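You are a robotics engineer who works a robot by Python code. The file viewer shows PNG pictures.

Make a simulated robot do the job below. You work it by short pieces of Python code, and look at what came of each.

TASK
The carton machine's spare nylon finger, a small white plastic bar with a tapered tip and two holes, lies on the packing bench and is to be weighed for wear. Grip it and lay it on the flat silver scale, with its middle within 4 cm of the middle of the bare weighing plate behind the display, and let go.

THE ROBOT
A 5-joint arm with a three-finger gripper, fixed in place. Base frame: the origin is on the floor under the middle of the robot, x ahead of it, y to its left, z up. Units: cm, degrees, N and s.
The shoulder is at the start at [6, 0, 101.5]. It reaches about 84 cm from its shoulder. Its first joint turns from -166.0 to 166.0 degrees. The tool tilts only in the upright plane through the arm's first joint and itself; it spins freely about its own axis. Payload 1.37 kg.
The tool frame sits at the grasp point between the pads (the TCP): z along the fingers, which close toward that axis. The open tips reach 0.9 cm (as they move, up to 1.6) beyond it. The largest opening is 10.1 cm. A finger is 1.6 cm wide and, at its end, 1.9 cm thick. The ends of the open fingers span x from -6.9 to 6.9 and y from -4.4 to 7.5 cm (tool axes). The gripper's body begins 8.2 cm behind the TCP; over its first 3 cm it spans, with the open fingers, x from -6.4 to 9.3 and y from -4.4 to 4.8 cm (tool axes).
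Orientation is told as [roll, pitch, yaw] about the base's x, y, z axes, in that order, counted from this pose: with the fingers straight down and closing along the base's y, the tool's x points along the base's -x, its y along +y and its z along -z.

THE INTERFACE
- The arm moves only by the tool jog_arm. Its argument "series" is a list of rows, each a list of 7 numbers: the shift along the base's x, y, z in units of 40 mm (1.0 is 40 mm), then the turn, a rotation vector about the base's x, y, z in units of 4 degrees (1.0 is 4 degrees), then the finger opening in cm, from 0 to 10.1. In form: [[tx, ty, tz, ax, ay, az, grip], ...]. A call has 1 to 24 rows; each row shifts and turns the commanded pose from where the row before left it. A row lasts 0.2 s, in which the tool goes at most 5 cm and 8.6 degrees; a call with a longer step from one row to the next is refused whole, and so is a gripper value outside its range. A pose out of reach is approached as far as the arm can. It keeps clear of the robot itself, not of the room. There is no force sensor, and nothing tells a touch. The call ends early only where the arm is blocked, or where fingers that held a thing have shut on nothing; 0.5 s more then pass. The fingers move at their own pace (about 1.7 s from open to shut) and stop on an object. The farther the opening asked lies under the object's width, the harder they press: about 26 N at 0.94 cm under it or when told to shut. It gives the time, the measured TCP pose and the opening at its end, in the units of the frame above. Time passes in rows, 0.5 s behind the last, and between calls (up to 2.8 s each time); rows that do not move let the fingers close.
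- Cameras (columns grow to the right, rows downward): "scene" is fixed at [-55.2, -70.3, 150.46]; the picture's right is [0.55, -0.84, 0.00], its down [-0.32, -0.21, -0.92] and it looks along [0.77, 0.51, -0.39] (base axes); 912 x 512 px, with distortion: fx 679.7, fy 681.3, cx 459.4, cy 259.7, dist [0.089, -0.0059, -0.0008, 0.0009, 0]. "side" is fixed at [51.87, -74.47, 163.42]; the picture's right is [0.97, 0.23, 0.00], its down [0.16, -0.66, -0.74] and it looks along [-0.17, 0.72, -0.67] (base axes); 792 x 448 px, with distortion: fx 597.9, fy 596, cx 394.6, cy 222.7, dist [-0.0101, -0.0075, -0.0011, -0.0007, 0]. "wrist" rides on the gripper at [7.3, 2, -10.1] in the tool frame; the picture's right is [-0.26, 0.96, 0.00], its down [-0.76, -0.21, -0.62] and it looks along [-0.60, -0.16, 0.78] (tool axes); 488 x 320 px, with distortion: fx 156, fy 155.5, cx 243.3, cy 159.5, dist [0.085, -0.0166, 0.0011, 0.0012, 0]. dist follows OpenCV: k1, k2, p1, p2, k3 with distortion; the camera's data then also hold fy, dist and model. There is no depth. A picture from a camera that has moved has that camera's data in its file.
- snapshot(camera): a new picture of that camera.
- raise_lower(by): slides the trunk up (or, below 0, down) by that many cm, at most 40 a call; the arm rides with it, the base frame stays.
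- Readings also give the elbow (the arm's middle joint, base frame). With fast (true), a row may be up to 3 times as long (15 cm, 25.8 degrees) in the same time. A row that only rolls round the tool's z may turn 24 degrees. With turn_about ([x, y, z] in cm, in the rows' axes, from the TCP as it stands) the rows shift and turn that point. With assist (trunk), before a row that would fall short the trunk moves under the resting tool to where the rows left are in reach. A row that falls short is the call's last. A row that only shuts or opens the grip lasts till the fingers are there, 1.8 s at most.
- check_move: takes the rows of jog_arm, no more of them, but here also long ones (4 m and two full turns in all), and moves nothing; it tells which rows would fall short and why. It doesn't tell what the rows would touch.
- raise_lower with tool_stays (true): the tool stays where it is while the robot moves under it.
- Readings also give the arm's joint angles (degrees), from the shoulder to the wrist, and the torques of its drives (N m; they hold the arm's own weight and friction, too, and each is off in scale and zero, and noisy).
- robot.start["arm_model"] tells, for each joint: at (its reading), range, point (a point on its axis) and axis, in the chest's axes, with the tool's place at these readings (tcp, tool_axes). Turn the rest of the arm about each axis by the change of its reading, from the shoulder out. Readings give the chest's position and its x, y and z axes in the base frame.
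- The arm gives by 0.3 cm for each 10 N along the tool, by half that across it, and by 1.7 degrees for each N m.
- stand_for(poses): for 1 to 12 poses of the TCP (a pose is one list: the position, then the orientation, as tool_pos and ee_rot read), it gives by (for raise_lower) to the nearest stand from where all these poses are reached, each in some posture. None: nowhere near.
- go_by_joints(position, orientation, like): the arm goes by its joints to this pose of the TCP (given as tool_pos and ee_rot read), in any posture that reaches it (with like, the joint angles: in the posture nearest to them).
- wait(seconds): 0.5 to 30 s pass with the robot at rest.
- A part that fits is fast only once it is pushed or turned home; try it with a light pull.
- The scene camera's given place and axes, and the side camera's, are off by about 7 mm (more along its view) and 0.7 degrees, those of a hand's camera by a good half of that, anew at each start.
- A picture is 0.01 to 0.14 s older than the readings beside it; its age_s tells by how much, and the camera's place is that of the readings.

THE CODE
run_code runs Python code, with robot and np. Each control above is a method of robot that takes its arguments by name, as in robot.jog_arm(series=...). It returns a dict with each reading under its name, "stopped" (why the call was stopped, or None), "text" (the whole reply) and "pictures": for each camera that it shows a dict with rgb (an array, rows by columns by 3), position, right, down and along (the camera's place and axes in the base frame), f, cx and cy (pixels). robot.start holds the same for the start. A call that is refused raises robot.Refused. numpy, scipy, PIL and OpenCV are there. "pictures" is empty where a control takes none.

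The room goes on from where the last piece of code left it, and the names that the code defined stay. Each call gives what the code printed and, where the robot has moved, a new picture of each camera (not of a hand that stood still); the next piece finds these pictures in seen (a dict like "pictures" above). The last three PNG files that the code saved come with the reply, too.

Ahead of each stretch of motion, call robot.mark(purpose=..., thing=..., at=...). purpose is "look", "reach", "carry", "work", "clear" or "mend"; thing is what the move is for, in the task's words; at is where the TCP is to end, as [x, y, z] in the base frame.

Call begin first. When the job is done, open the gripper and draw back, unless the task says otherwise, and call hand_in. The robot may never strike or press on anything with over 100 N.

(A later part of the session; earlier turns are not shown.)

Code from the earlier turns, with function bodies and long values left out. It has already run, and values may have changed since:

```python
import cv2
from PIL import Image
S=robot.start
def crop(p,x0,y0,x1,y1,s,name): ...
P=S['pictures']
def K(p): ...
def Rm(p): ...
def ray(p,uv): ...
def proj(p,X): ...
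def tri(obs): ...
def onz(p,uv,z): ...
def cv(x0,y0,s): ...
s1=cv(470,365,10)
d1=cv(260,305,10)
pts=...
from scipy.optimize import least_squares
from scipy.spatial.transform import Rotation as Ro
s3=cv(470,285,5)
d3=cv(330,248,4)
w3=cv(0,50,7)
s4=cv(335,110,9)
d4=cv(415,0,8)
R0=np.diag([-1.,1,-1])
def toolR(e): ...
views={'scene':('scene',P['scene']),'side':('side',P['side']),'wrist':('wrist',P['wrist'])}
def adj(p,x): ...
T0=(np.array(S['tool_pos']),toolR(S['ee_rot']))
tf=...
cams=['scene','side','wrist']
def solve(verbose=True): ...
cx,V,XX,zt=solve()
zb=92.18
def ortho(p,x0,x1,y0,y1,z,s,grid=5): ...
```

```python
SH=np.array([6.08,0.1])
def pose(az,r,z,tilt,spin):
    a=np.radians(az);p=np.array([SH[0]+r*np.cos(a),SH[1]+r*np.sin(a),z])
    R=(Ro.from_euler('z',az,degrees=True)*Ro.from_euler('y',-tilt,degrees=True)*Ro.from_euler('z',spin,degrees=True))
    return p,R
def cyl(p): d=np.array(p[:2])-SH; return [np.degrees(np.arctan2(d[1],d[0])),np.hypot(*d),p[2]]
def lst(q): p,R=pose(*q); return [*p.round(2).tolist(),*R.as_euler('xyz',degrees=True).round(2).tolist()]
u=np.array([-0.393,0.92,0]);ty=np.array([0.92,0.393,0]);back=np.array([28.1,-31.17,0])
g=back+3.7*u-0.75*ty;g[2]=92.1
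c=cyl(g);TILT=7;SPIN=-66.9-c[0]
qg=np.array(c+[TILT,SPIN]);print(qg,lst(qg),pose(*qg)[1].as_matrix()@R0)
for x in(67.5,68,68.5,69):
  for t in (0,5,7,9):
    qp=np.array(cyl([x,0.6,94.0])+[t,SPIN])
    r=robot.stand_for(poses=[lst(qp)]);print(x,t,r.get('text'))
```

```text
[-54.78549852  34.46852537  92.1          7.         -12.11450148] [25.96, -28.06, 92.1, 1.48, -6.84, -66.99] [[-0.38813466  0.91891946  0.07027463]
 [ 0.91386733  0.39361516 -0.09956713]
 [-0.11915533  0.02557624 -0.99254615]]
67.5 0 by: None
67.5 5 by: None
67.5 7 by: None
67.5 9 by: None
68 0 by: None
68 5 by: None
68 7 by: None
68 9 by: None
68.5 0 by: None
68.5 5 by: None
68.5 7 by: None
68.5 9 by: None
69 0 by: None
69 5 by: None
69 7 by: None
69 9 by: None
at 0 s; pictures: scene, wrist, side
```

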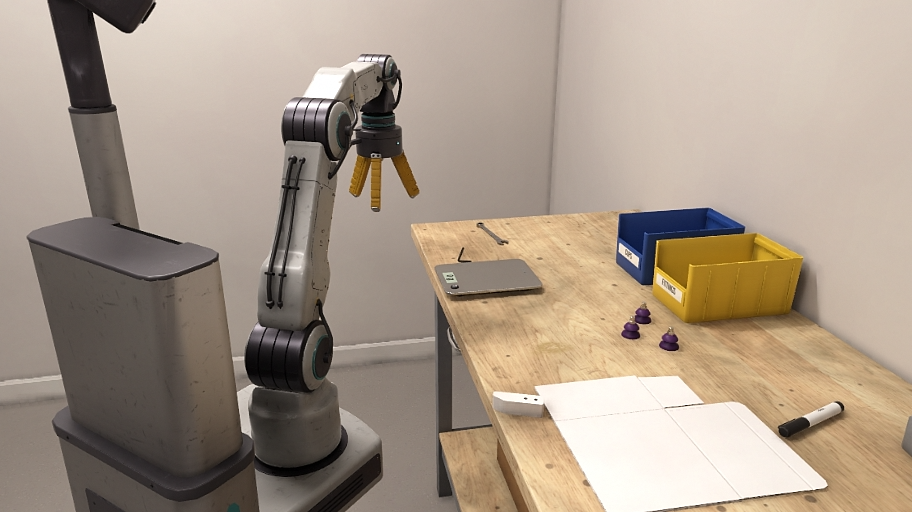

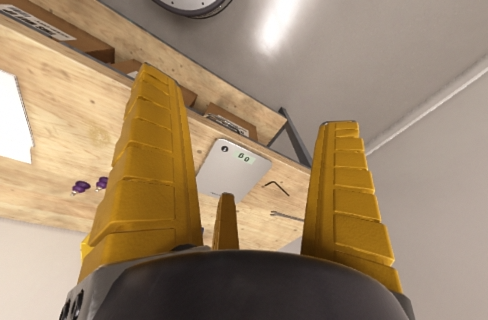

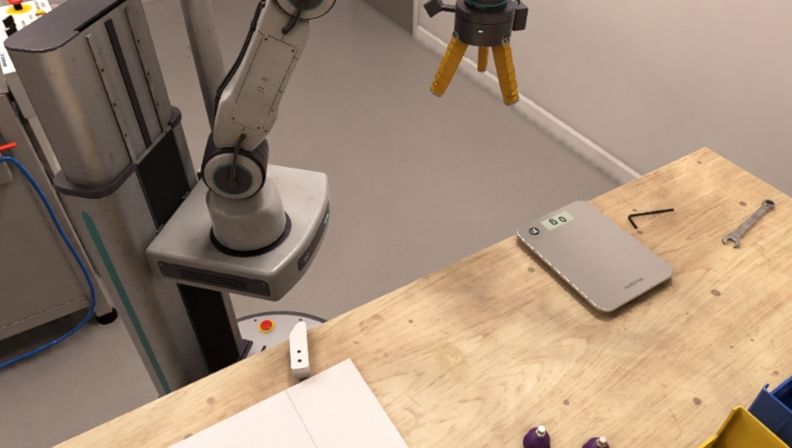

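```python
print(robot.stand_for(poses=[lst(qg)]))
for x in(62,64,66,67,68,69):
  o=[]
  for t in (0,5,8,10,12,15,18,22,26):
    qp=np.array(cyl([x,0.6,94.0])+[t,SPIN])
    r=robot.stand_for(poses=[lst(qp)]);o.append((t,r.get('by')))
  print(x,o)
def rows_from(p0,Rr0,poses,grips):
    rows=[]
    for (p,R),gp in zip(poses,grips):
        rows.append([*((p-p0)/4).tolist(),*((R*Rr0.inv()).as_rotvec(degrees=True)/4).tolist(),float(gp)]);p0,Rr0=p,R
    return rows
p0=np.array(S['tool_pos']);Rr0=Ro.from_euler('xyz',S['ee_rot'],degrees=True)
for t in (7,12,15,18):
    qp=np.array(cyl([68,0.6,94.0])+[t,SPIN])
    print(t,robot.check_move(series=rows_from(p0,Rr0,[pose(*qp)],[9]))['text'])
```

```text
{'stopped': None, 'text': 'by: 0.0', 'by': 0.0, 'pictures': {}}
62 [(0, 10.0), (5, 10.0), (8, 10.0), (10, 10.0), (12, 10.0), (15, 10.0), (18, 10.0), (22, 10.0), (26, 0.0)]
64 [(0, None), (5, 10.0), (8, 10.0), (10, 10.0), (12, 10.0), (15, 10.0), (18, 10.0), (22, 10.0), (26, 10.0)]
66 [(0, None), (5, None), (8, 10.0), (10, 10.0), (12, 10.0), (15, 10.0), (18, 10.0), (22, 10.0), (26, 10.0)]
67 [(0, None), (5, None), (8, None), (10, 10.0), (12, 10.0), (15, 10.0), (18, 10.0), (22, 10.0), (26, 10.0)]
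68 [(0, None), (5, None), (8, None), (10, None), (12, 10.0), (15, 10.0), (18, 10.0), (22, 10.0), (26, 10.0)]
69 [(0, None), (5, None), (8, None), (10, None), (12, None), (15, 10.0), (18, 10.0), (22, 10.0), (26, 10.0)]
7 would fall short: row 1 (row 1: the arm is stretched; short by 1.8 cm and 1.0 degrees; the last pose is in reach with the trunk moved by 5.0 cm; with assist the robot looks for a place from which the rows are in reach)
12 every row is in reach
15 every row is in reach
18 every row is in reach
at 0 s; pictures: scene, wrist, side
```

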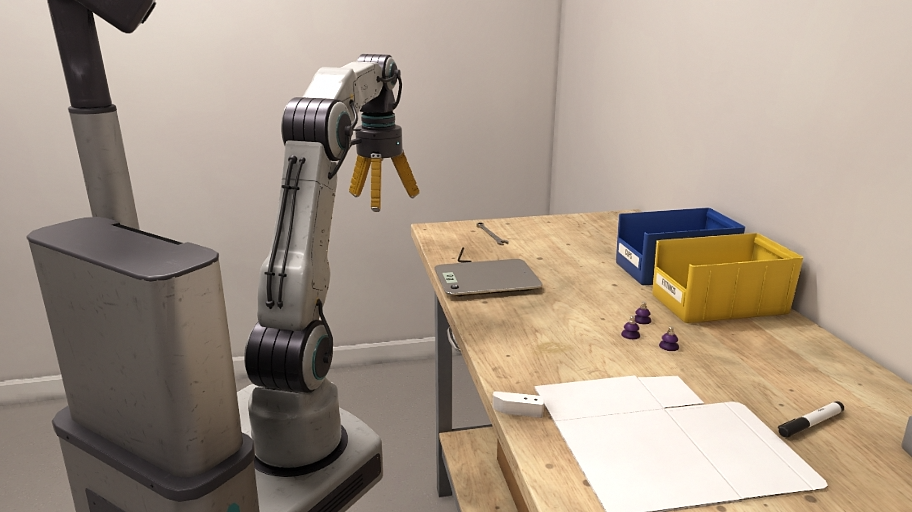

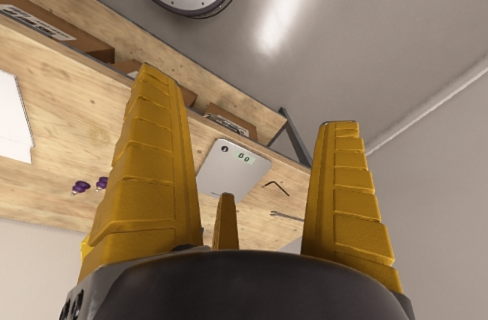

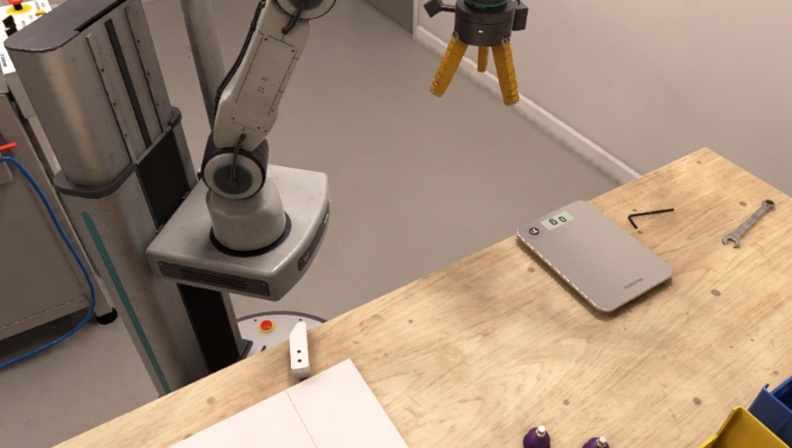

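```python
TILT=8;qg[3]=TILT
def ss(t): return t*t*(3-2*t)
q0=np.array(cyl(p0)+[0,0]);q0[4]=-q0[0]
qa=qg+np.array([0,-0.6,6,0,0])
N=19;qs=[];gs=[]
for i in range(1,N+1):
    s=ss(i/N);q=q0+(qa-q0)*s;q[2]=q0[2]+(qa[2]-q0[2])*ss((i/N)**1.4);qs.append(q);gs.append(9.85+(7.5-9.85)*min(1,i/6))
rows=rows_from(p0,Rr0,[pose(*q) for q in qs],gs)
print(np.linalg.norm(np.array(rows)[:,:3],axis=1).max()*4,np.linalg.norm(np.array(rows)[:,3:6],axis=1).max()*4)
ck=robot.check_move(series=rows)['text'];print(ck)
if ck.startswith('every'):
    robot.mark(purpose='reach',thing='nylon finger',at=lst(qg)[:3])
    r1=robot.jog_arm(series=rows);print(r1['text'],lst(qa));qc=qa.copy()
```

```text
4.035937238314993 5.315756803367653
every row is in reach
t: 4.5
tool_pos: [25.62, -27.88, 97.95]
ee_rot: [1.7, -7.9, -67.2]
finger_gap: 7.33
joint angles: [54.6, 7.4, 0.0, 120.4, 0.0, 44.1, 12.5]
joint torques: [0.93, -8.88, -0.16, -3.17, 0.11, -0.31, 0.03]
elbow: [10.61, -6.39, 134.9]
joints allow a turn about the tool's z of: [160.0, -180.0]
trunk travel left (down, up): [-41.4, 17.6]
chest position: [-0.05, 0.06, 101.51]
chest axes: [[1.0, 0.0, 0.0007], [0.0, 1.0, -0.0001], [-0.0007, 0.0001, 1.0]] [25.61, -27.57, 98.1, 1.69, -7.82, -67.02]
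at 4 s; pictures: scene, wrist, side
```

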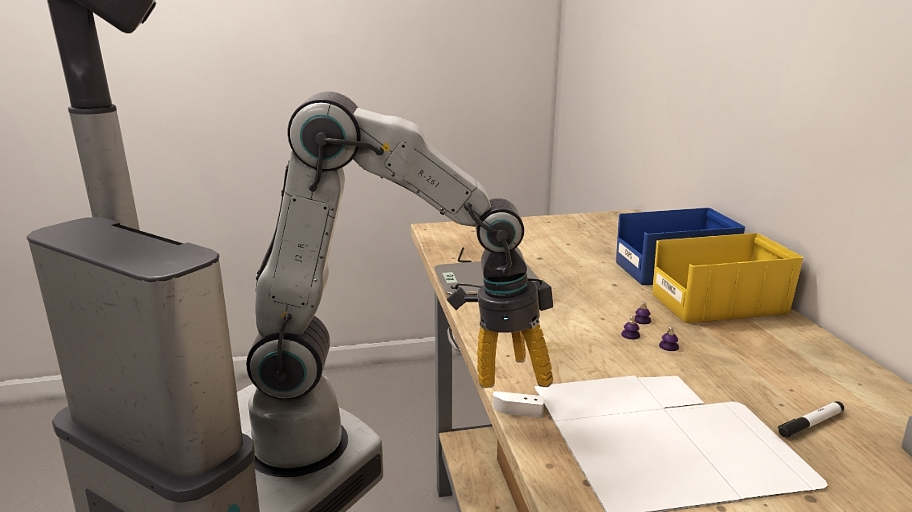

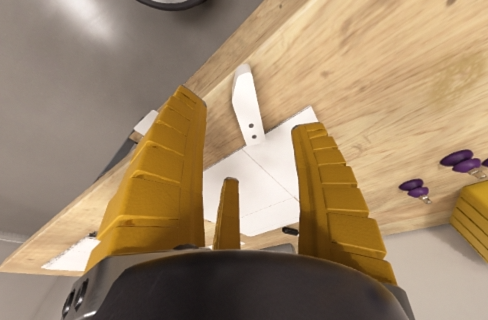

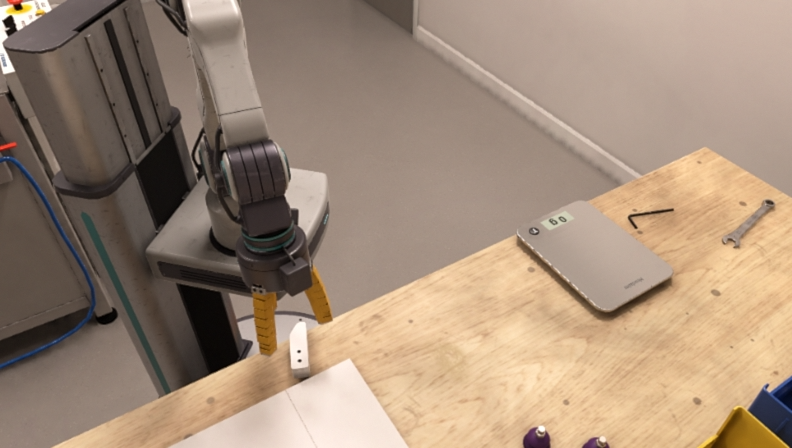

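```python
P1={c:dict(p) for c,p in seen.items()}
W=adj(P1['wrist'],cx['wrist'])
for k in('hole1','hole2','cartcorner','knot6','knot8','cup3'):print(k,proj(W,XX[k])[0].round(1))
T1=(np.array(r1['tool_pos']),toolR(r1['ee_rot']))
print(P1['wrist']['position'],T1[0]+T1[1]@np.linalg.solve(T0[1],P['wrist']['position']-T0[0]))
print('LED',proj(V['scene'],T1[0]+T1[1]@[0,-4.53,-11]))
crop(P1['wrist'],200,40,340,160,8,'a.png')
crop(P1['scene'],460,300,580,425,8,'b.png')
crop(P1['side'],235,265,355,390,8,'c.png')
```

```text
hole1 [248.6 122.3]
hole2 [251.8 133.4]
cartcorner [308.7 102.7]
knot6 [448.5  -5.1]
knot8 [322.2  70.3]
cup3 [426.9 199.7]
[ 23.94 -19.28 106.99] [ 23.64903068 -19.29634664 107.07650398]
LED [[505.9441313  317.87583746]]
at 4 s; pictures: a.png, b.png, c.png
```

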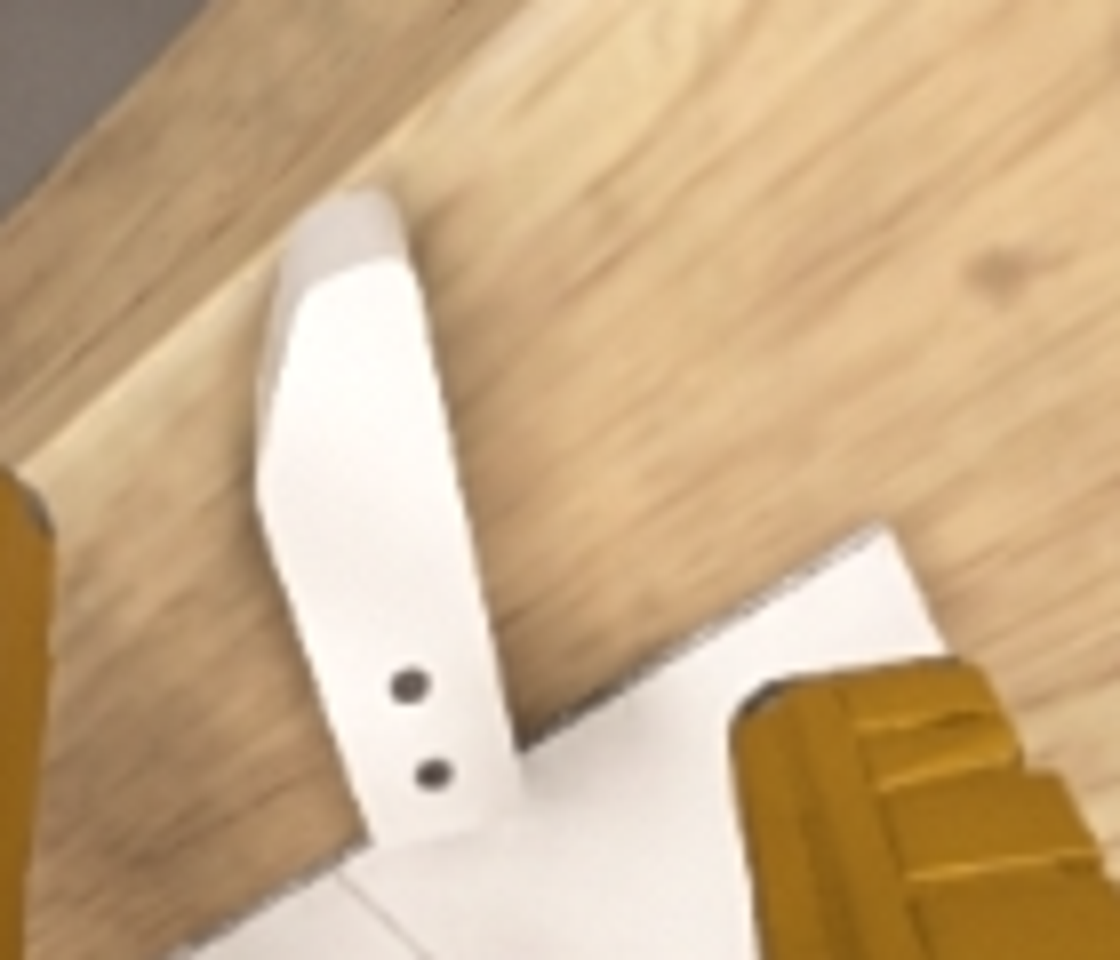

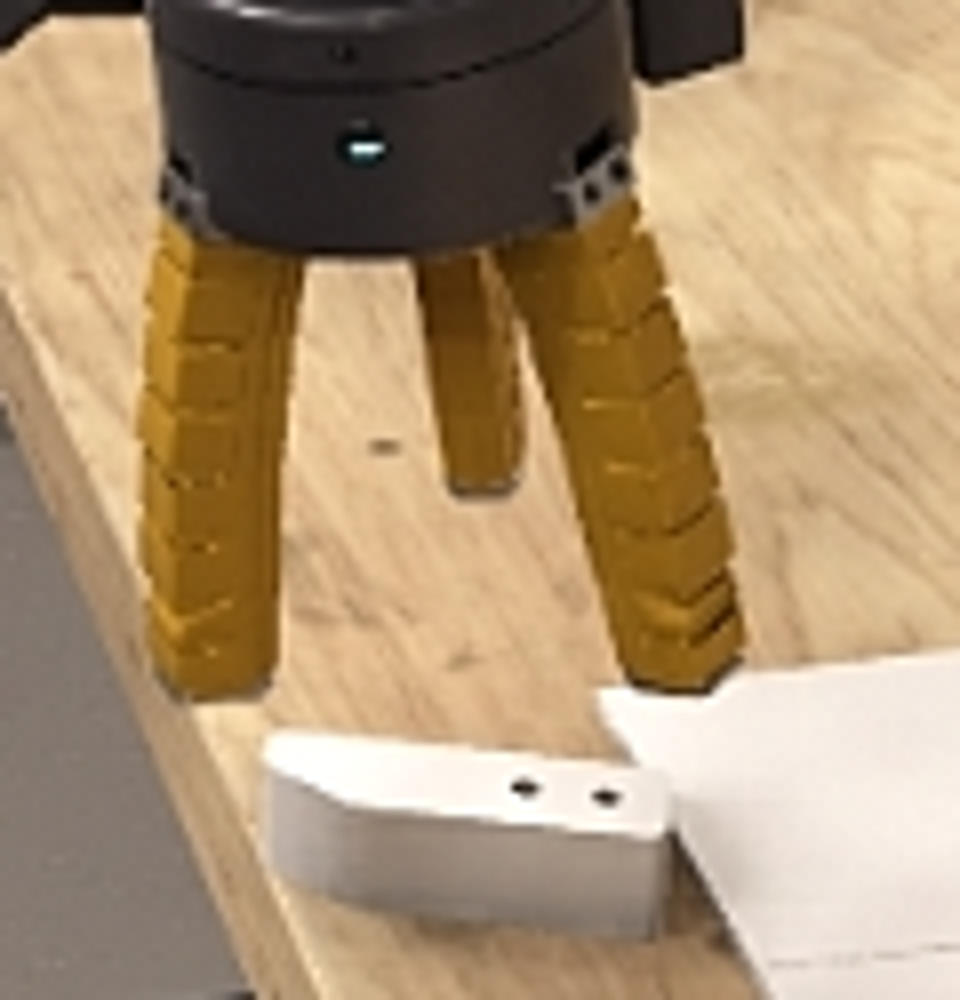

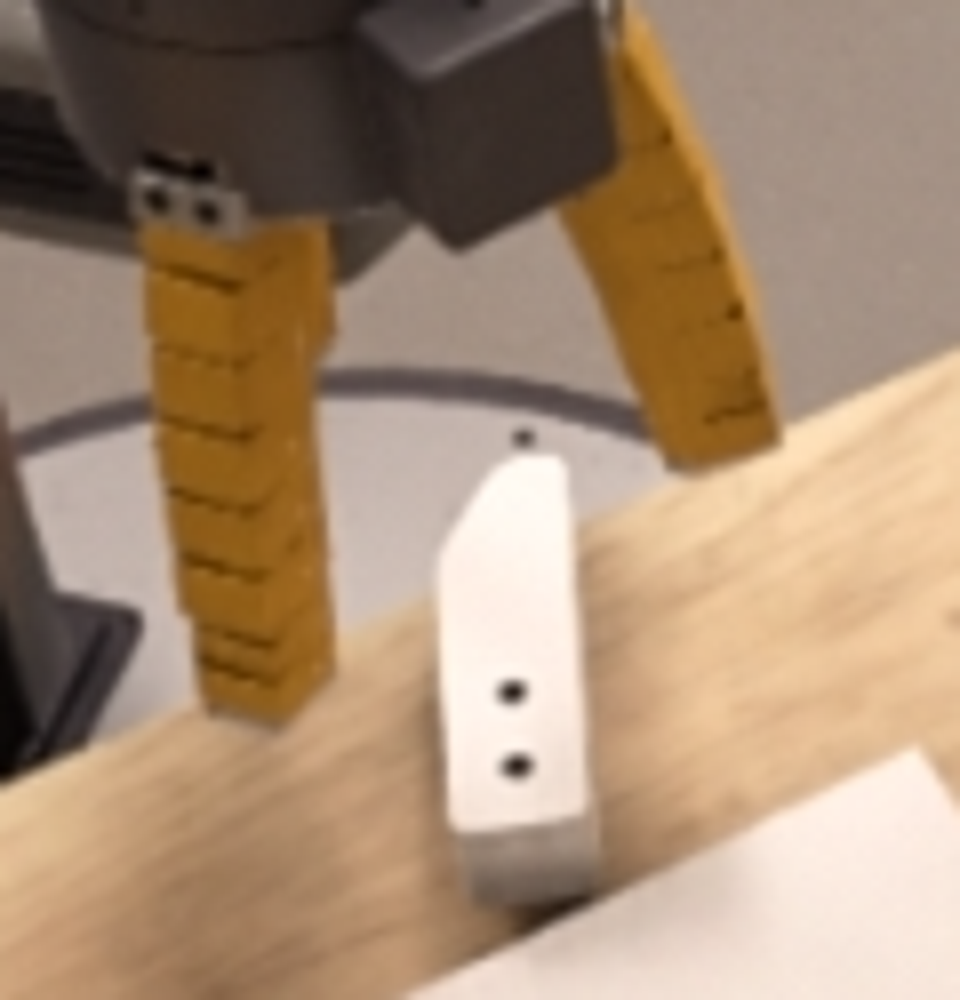

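```python
w5=cv(200,40,8);s5=cv(460,300,8);d5=cv(235,265,8)
wp=dict(P1['wrist']);wp['position']=0.5*(wp['position']+T1[0]+T1[1]@[7.3,2,-10.1])
views['w1']=('wrist',wp)
pts['hole1']['w1']=w5(409,685);pts['hole2']['w1']=w5(433,774);pts['cartcorner']['w1']=w5(886,527);pts['knot8']['w1']=w5(997,270)
tf.append(('LED',T1,'scene',s5(365,148),.6))
cx,V,XX,zt=solve()
zb=XX['hole1'][2]
for n,uv in dict(bl=(315,642),br=(488,615),tr=(455,168),tl=(385,172),sh=(297,297)).items(): print(n,onz(V['side'],d1(*uv),zb).round(2))
for n,uv in dict(bl=(375,850),br=(528,815),tr=(408,255),tl=(305,288),sh=(259,500)).items(): print(n,onz(V['w1'],w5(*uv),zb).round(2))
# finger tips in the tool frame
for n,a,b in (('C',s5(684,668),d5(265,690)),('A',s5(483,482),d5(725,448)),('Ccorner',s5(708,692),d5(205,708)),('Ccorner2',s5(745,660),d5(282,728))):
    X,e=tri([(V['scene'],a),(V['side'],b)]);print(n,X.round(2),(T1[1].T@(X-T1[0])).round(2),e)
```

```text
chi2 39.76642665509277 dof 80
{'scene': array([-0.15, -1.21, -0.55, -1.07, -0.08,  0.09]), 'side': array([ 0.1 ,  0.28,  0.38,  0.04, -0.03,  0.15]), 'wrist': array([ 0.01,  0.02,  0.14,  0.51, -0.19,  0.28])}
[ 89.95   6.94   0.6    4.56 -11.07] [0.19 0.09 0.17 0.13 0.18]
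hole1 [ 27.04 -28.79  92.32] [0.11 0.1  0.18] {'scene': (0.1, -0.1), 'side': (0.0, 0.0), 'w1': (-0.1, -0.1)}
hole2 [ 27.66 -30.25  92.32] [0.11 0.1  0.18] {'scene': (0.1, -0.2), 'side': (-0.1, 0.1), 'w1': (-0.0, -0.1)}
cartcorner [ 33.84 -26.88  90.3 ] [0.11 0.1  0.19] {'scene': (-0.2, 0.0), 'side': (-0.1, 0.1), 'wrist': (-0.1, 0.2), 'w1': (0.0, -0.1)}
button [57.69  4.92 91.95] [0.12 0.14 0.2 ] {'scene': (0.0, 0.1), 'side': (-0.1, -0.0), 'wrist': (0.1, 0.2)}
disp [61.57  8.8  91.82] [0.13 0.15 0.2 ] {'scene': (-0.1, -0.2), 'side': (0.1, 0.1), 'wrist': (-0.1, -0.2)}
hexbend [74.6  14.96 90.14] [0.16 0.19 0.21] {'scene': (-0.1, 0.0), 'side': (-0.0, 0.0), 'wrist': (-0.0, 0.1)}
hexend [82.76 18.95 90.25] [0.19 0.21 0.21] {'scene': (-0.2, 0.2), 'side': (0.1, -0.1), 'wrist': (-0.2, 0.1)}
hexshort [75.73 12.02 90.18] [0.16 0.19 0.21] {'scene': (0.1, 0.4), 'side': (0.1, -0.3), 'wrist': (-0.1, 0.0)}
knot1 [58.04 -2.57 89.95] [0.12 0.13 0.19] {'scene': (0.1, 0.1), 'side': (-0.0, 0.0), 'wrist': (0.1, -0.1)}
knot2 [87.47 -0.68 89.95] [0.19 0.2  0.19] {'scene': (0.2, 0.1), 'side': (-0.1, 0.1), 'wrist': (0.4, 0.1)}
knot3 [75.74 17.35 89.95] [0.16 0.19 0.19] {'scene': (0.0, 0.0), 'side': (-0.0, -0.0), 'wrist': (0.0, 0.1)}
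knot4 [95.83 24.24 89.95] [0.23 0.25 0.19] {'scene': (-0.0, -0.2), 'side': (-0.0, 0.1)}
knot5 [89.47 36.1  89.95] [0.21 0.26 0.19] {'scene': (-0.1, 0.2), 'side': (0.1, 0.0)}
tablecorner [91.51 42.28 89.94] [0.23 0.28 0.19] {'scene': (0.1, -0.4), 'side': (-0.1, 0.0)}
ring [100.21  24.53  90.8 ] [0.26 0.3  0.24] {'scene': (0.0, 0.0), 'side': (0.0, -0.0)}
knot6 [ 40.85 -17.94  89.95] [0.1  0.11 0.19] {'scene': (-0.1, -0.1), 'side': (-0.0, 0.2), 'wrist': (0.1, -0.1)}
knot7 [ 64.57 -26.49  89.94] [0.15 0.15 0.19] {'scene': (0.2, -0.0), 'side': (-0.0, -0.1)}
knot8 [ 33.86 -23.71  89.94] [0.1  0.1  0.19] {'scene': (-0.0, -0.2), 'side': (0.0, -0.0), 'wrist': (0.0, -0.1), 'w1': (-0.0, 0.1)}
cup1 [ 61.02 -33.45  93.77] [0.14 0.14 0.2 ] {'scene': (0.5, 0.2), 'side': (0.0, -0.3), 'wrist': (0.1, -0.1)}
cup2 [ 68.41 -33.2   93.76] [0.16 0.17 0.21] {'scene': (-0.2, -0.2), 'side': (-0.0, 0.2)}
cup3 [ 60.65 -40.9   93.76] [0.18 0.16 0.21] {'scene': (-0.1, 0.3), 'wrist': (-0.0, 0.4)}
cart2 [ 46.43 -39.64  90.32] [0.15 0.14 0.2 ] {'scene': (-0.0, 0.1), 'wrist': (-0.0, 0.1)}
cart3 [ 50.47 -45.6   90.29] [0.17 0.15 0.21] {'scene': (0.1, -0.1), 'wrist': (0.0, -0.2)}
[ 0.7 -1.  -0.2  0.4 -1.2 -0.5  1.   0.1  0.4  0.7  0.4 -0.4 -0.4  0.
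  0.  -0.1 -0.1  0.1  1.7  0.5  0.9]
bl [ 27.07 -31.82  92.32]
br [ 29.24 -30.84  92.32]
tr [ 26.12 -23.56  92.32]
tl [ 25.14 -23.88  92.32]
sh [ 24.7  -26.34  92.32]
bl [ 27.05 -31.8   92.32]
br [ 29.27 -30.91  92.32]
tr [ 26.1  -23.62  92.32]
tl [ 25.06 -24.06  92.32]
sh [ 24.78 -26.41  92.32]
C [ 24.92 -33.05  97.53] [-4.39 -2.67  0.96] [array([0.2, 0.2]), array([ 0.1, -0.2])]
A [ 30.37 -25.87  96.59] [0.2  5.11 1.49] [array([-0.1, -0.1]), array([-0. ,  0.3])]
Ccorner [ 24.21 -33.82  97.72] [-4.85 -3.63  0.8 ] [array([-0.2, -0.2]), array([-0.1,  0.4])]
Ccorner2 [ 25.58 -33.89  97.72] [-5.44 -2.4   0.92] [array([-0.3, -0.2]), array([-0.1,  0.4])]
at 4 s; pictures: none, as the robot has not moved
```

```python
back=np.array([28.15,-31.35,0]);g=back+3.7*u-0.7*ty;g[2]=92.3
pc=np.array([25.72,-27.82,97.95]);Rc=pose(*qc)[1]
c=cyl(g);qg=np.array(c+[TILT,-66.9-c[0]]);q1=np.array(cyl(pc)+[TILT,qc[4]])
N=7;ps=[pose(*(q1+(qg-q1)*ss(i/N))) for i in range(1,N+1)]
rows=rows_from(pc,Rc,ps,[7.5]*N)+[[0,0,0,0,0,0,0.0]]
robot.mark(purpose='reach',thing='nylon finger',at=g.round(2).tolist())
r2=robot.jog_arm(series=rows);print(r2['text'],g)
```

```text
t: 8.0
tool_pos: [25.97, -28.23, 92.52]
ee_rot: [1.8, -7.9, -67.2]
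finger_gap: 2.84
joint angles: [54.5, 13.8, 0.0, 125.5, 0.0, 32.6, 12.6]
joint torques: [0.55, -9.51, 0.18, -1.05, -0.01, -0.04, 0.04]
elbow: [12.62, -9.23, 133.35]
joints allow a turn about the tool's z of: [160.0, -180.0]
trunk travel left (down, up): [-41.4, 17.6]
chest position: [-0.05, 0.06, 101.51]
chest axes: [[1.0, 0.0, 0.0007], [0.0, 1.0, -0.0001], [-0.0007, 0.0001, 1.0]] [ 26.0519 -28.2211  92.3   ]
at 8 s; pictures: scene, wrist, side
```

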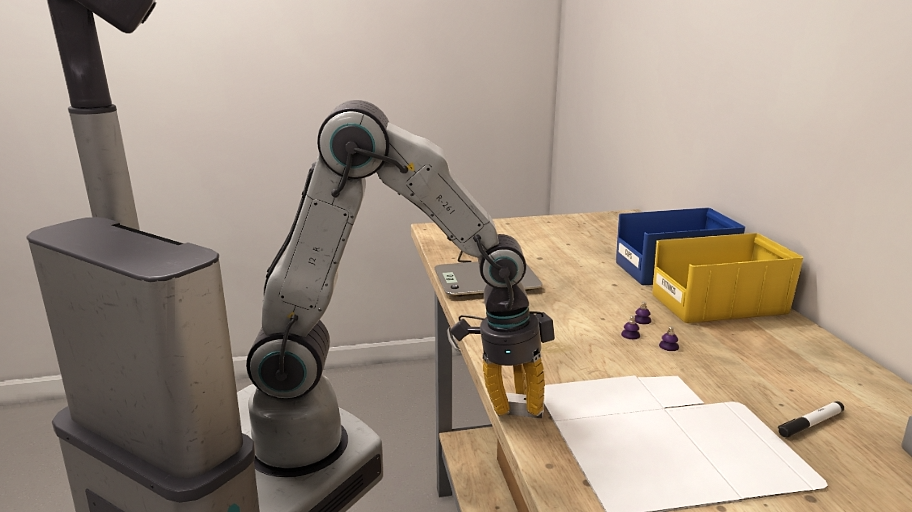

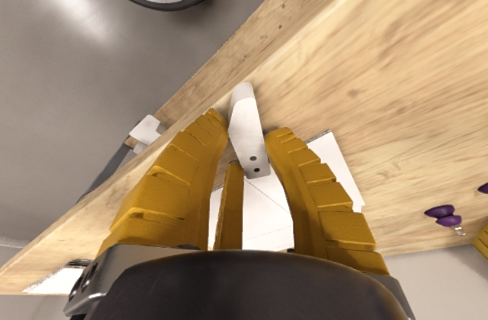

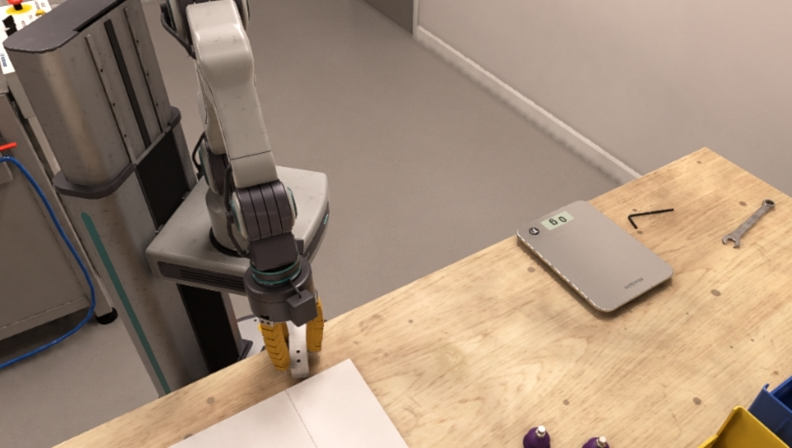

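```python
P2={c:dict(p) for c,p in seen.items()}
crop(P2['wrist'],180,70,320,200,8,'a.png')
crop(P2['scene'],470,345,570,435,10,'b.png')
crop(P2['side'],250,300,350,390,10,'c.png')
print(P2['wrist']['position']-toolR(r2['ee_rot'])@[7.3,2,-10.1])
```

```text
[ 26.06268544 -28.25449289  92.56191074]
at 8 s; pictures: a.png, b.png, c.png
```

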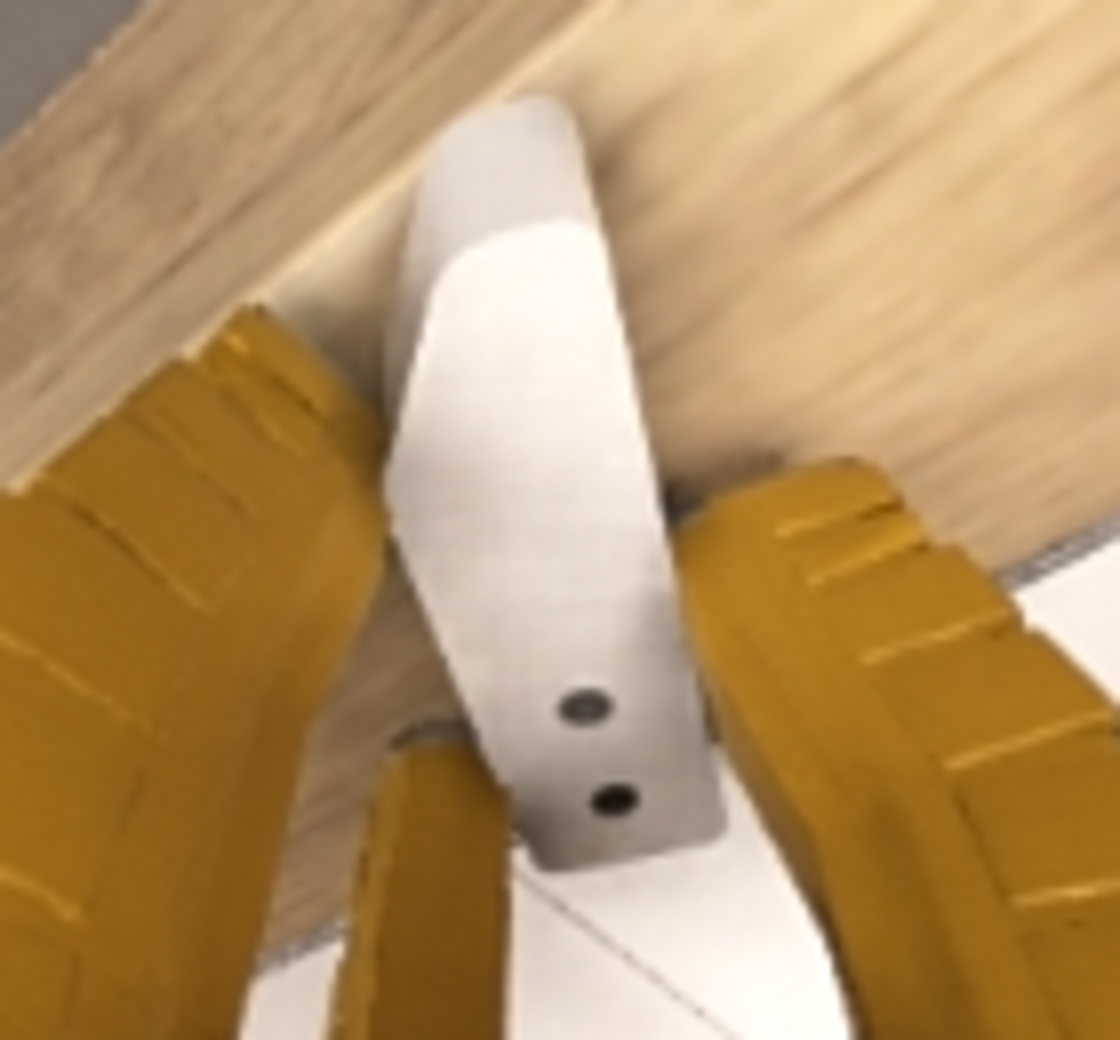

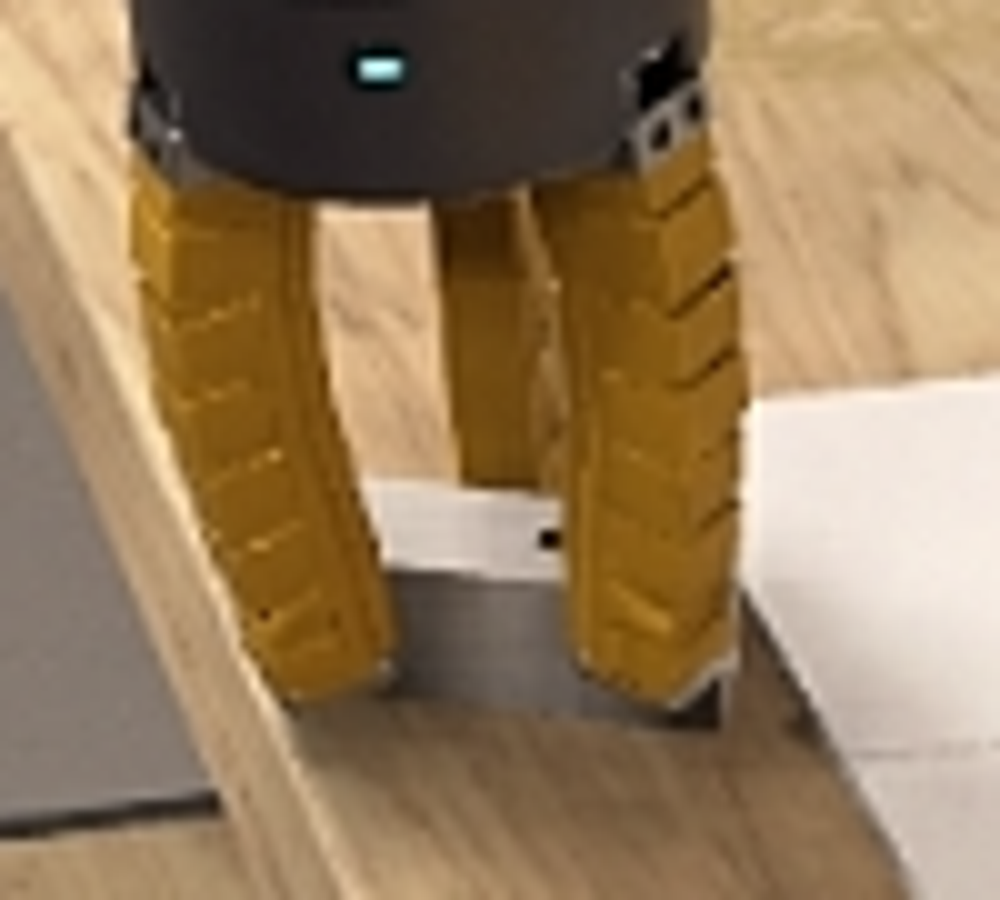

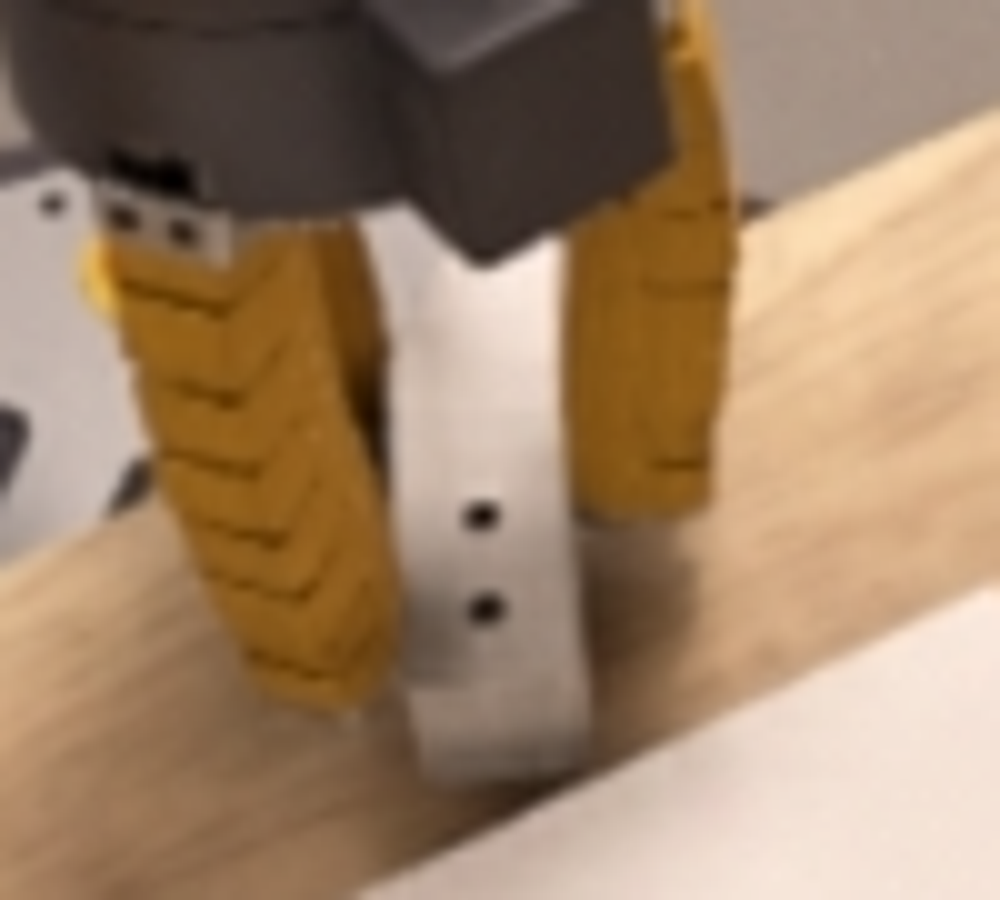

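```python
print([onz(V['side'],uv,84).round(1) for uv in((328,200),(310,250),(272,285))])
robot.mark(purpose='carry',thing='nylon finger',at=[68.0,0.5,94.4])
r3=robot.raise_lower(by=10);print(r3['text'])
```

```text
[array([16.9, 13. , 84. ]), array([18.2, -1.5, 84. ]), array([ 14.7, -11.4,  84. ])]
t: 9.8
tool_pos: [26.01, -28.28, 102.38]
ee_rot: [1.7, -7.6, -67.2]
finger_gap: 2.84
joint angles: [54.5, 14.1, 0.0, 125.4, 0.0, 32.6, 12.6]
joint torques: [0.64, -10.8, -0.01, -2.61, 0.07, -0.2, 0.01]
elbow: [12.64, -9.47, 143.02]
trunk travel left (down, up): [-51.4, 7.6]
chest position: [-0.07, 0.0, 111.42]
chest axes: [[1.0, 0.0, 0.0006], [0.0, 1.0, 0.0], [-0.0006, 0.0, 1.0]]
at 10 s; pictures: scene, wrist, side
```

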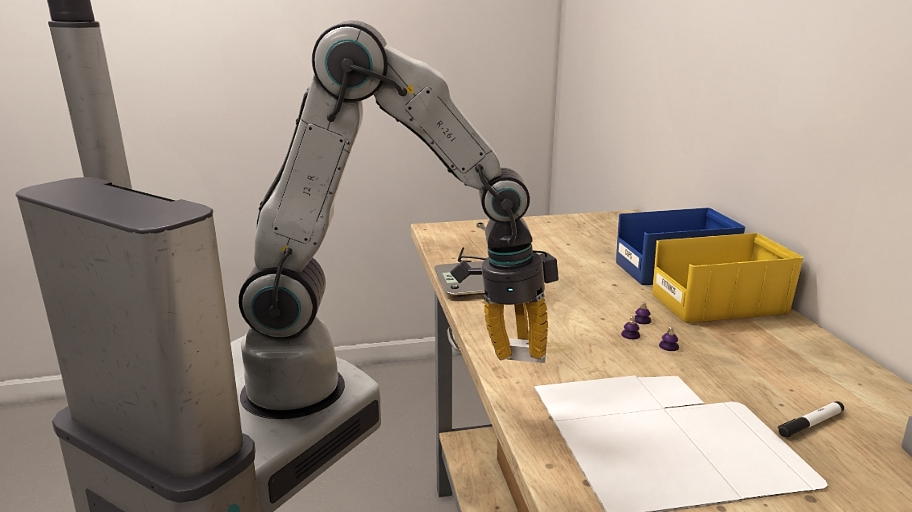

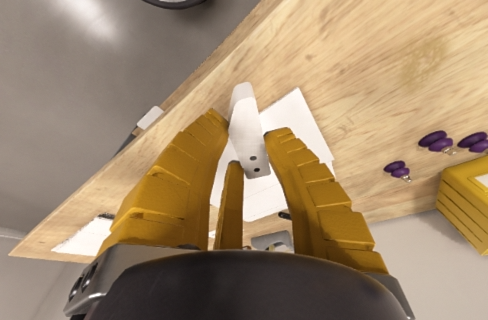

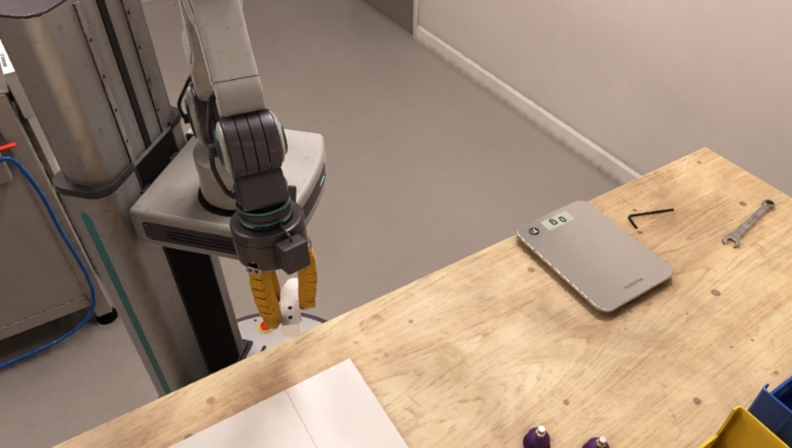

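```python
pc=np.array([26.02,-28.25,102.4]);Rc=pose(*qg)[1];pe=np.array([68.1,0.45,94.35])
N=24;ps=[]
for i in range(1,N+1):
    s=ss(min(1,i/21));p=pc+(pe-pc)*s;p[2]=pc[2]+(pe[2]-pc[2])*ss(max(0,(i-9)/15))
    ps.append(pose(*(cyl(p)+[TILT,qg[4]])))
print(np.array([p for p,_ in ps]).round(1)[12:])
rows=rows_from(pc,Rc,ps,[0]*N)
ck=robot.check_move(series=rows)['text'];print(ck)
if ck.startswith('every'):
    robot.mark(purpose='carry',thing='nylon finger',at=pe.tolist())
    r4=robot.jog_arm(series=rows);print(r4['text'])
```

```text
[[ 54.4  -8.9 101. ]
 [ 57.2  -7.  100.3]
 [ 59.8  -5.2  99.6]
 [ 62.1  -3.7  98.8]
 [ 64.1  -2.3  98. ]
 [ 65.8  -1.1  97.2]
 [ 67.   -0.3  96.4]
 [ 67.8   0.3  95.8]
 [ 68.1   0.4  95.2]
 [ 68.1   0.4  94.7]
 [ 68.1   0.4  94.5]
 [ 68.1   0.4  94.4]]
every row is in reach
t: 15.4
tool_pos: [68.16, 0.43, 94.37]
ee_rot: [1.7, -8.0, -12.0]
finger_gap: 2.84
joint angles: [-0.3, 67.3, 0.0, 38.0, 0.0, 66.6, 12.2]
joint torques: [0.79, -21.03, 0.04, -3.08, 0.03, -0.13, 0.03]
elbow: [38.46, 0.1, 121.39]
joints allow a turn about the tool's z of: [160.0, -180.0]
trunk travel left (down, up): [-51.4, 7.6]
chest position: [0.01, -0.02, 111.45]
chest axes: [[1.0, 0.0, -0.0005], [0.0, 1.0, -0.0007], [0.0005, 0.0007, 1.0]]
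at 15 s; pictures: scene, wrist, side
```

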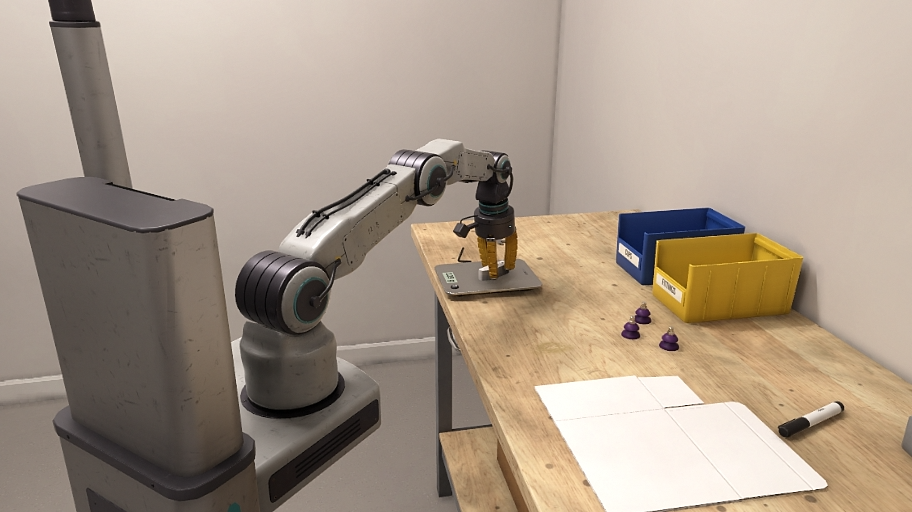

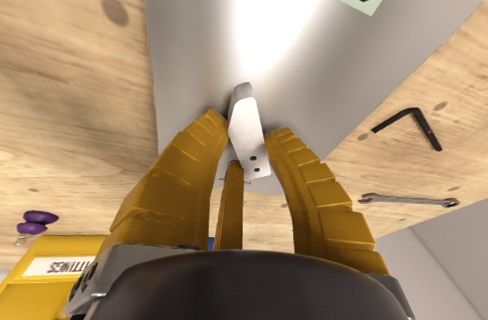

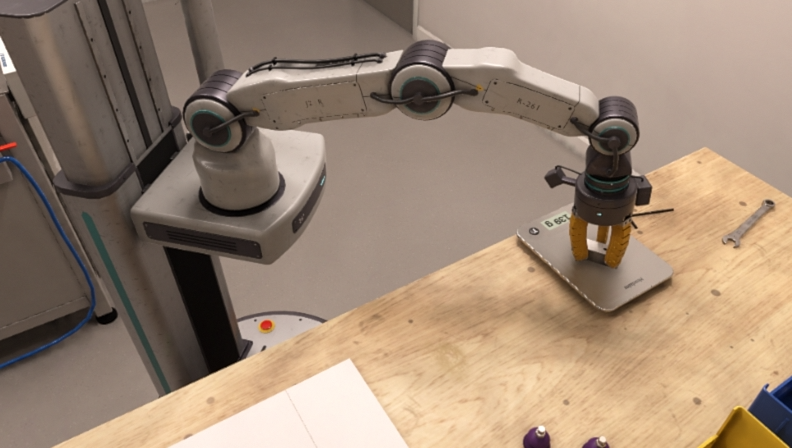

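```python
qe=np.array(cyl(pe)+[TILT,qg[4]]);pc,Rc=pose(*qe)
N=9;ps=[]
for i in range(1,N+1):
    s=ss(i/N);ps.append(pose(*(qe+np.array([0,-2*s-8*s*s,15*s,0,0]))))
rows=[[0,0,0,0,0,0,7.5]]+rows_from(pc,Rc,ps,[7.5]*N)
ck=robot.check_move(series=rows)['text'];print(ck)
if ck.startswith('every'):
    robot.mark(purpose='clear',thing='nylon finger',at=ps[-1][0].round(1).tolist())
    r5=robot.jog_arm(series=rows);print(r5['text'])
```

```text
every row is in reach
t: 18.6
tool_pos: [58.23, 0.66, 109.41]
ee_rot: [1.7, -8.0, -12.0]
finger_gap: 7.36
joint angles: [-0.6, 35.8, 0.0, 70.6, 0.0, 65.5, 12.4]
joint torques: [0.76, -17.17, -0.23, -3.7, 0.06, -0.22, 0.04]
elbow: [28.6, -0.12, 136.73]
joints allow a turn about the tool's z of: [160.0, -180.0]
trunk travel left (down, up): [-51.4, 7.6]
chest position: [-0.02, -0.02, 111.45]
chest axes: [[1.0, 0.0, -0.0002], [0.0, 1.0, -0.0007], [0.0002, 0.0007, 1.0]]
at 19 s; pictures: scene, wrist, side
```

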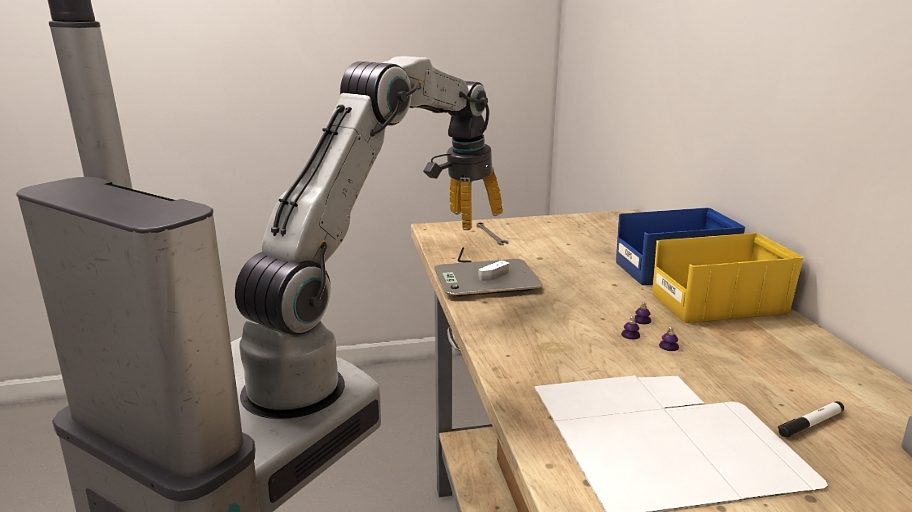

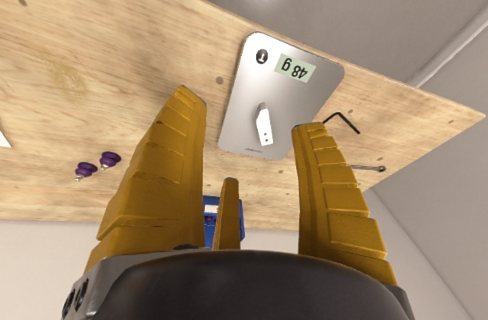

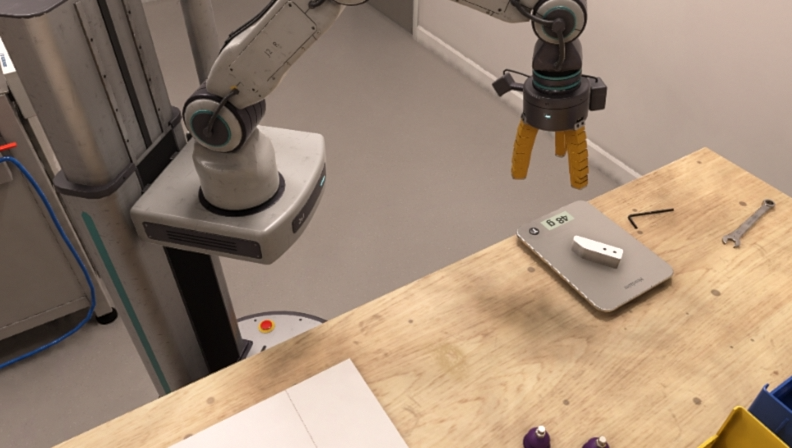

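```python
D=adj(seen['side'],cx['side'])
m=(onz(D,(573,238),94.2)+onz(D,(622,253),94.2))/2;print(m,np.hypot(*(m[:2]-[68.8,1.15])))
Image.fromarray(np.hstack([ortho(D,50,85,-15,20,z,18) for z in(91.82,94.2)])).save('a.png')
```

```text
[67.96226521  1.26055332 94.2       ] 0.8449979941294657
at 19 s; pictures: a.png
```

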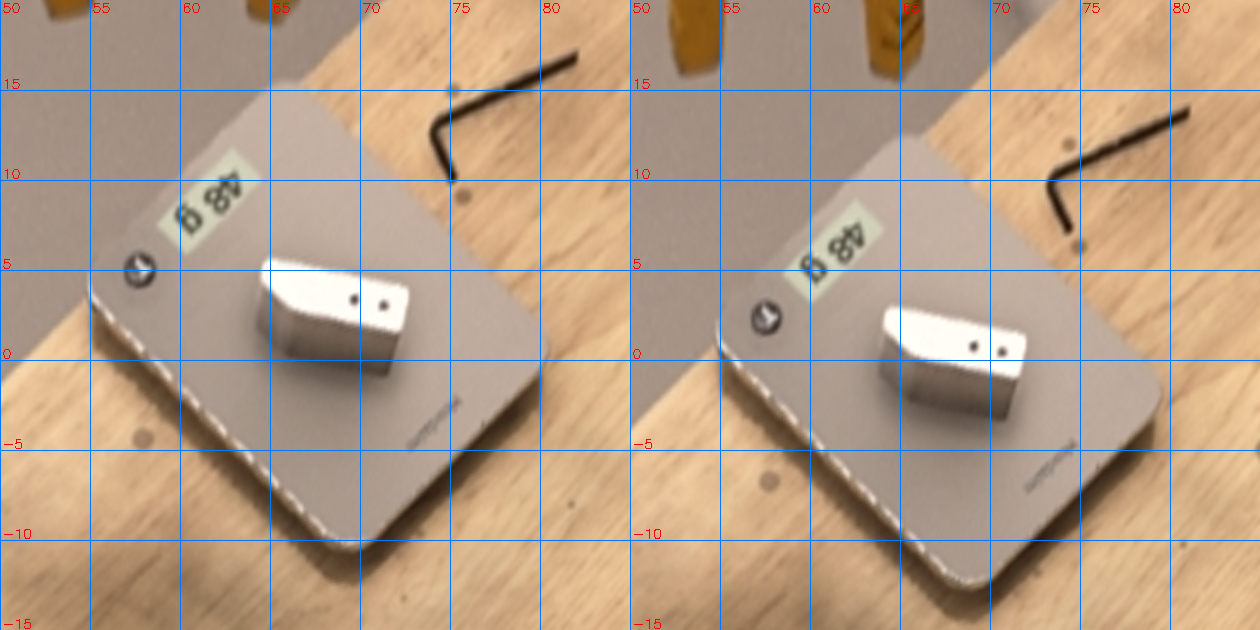

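Request:
hand_in()

```text
Handed in.
```

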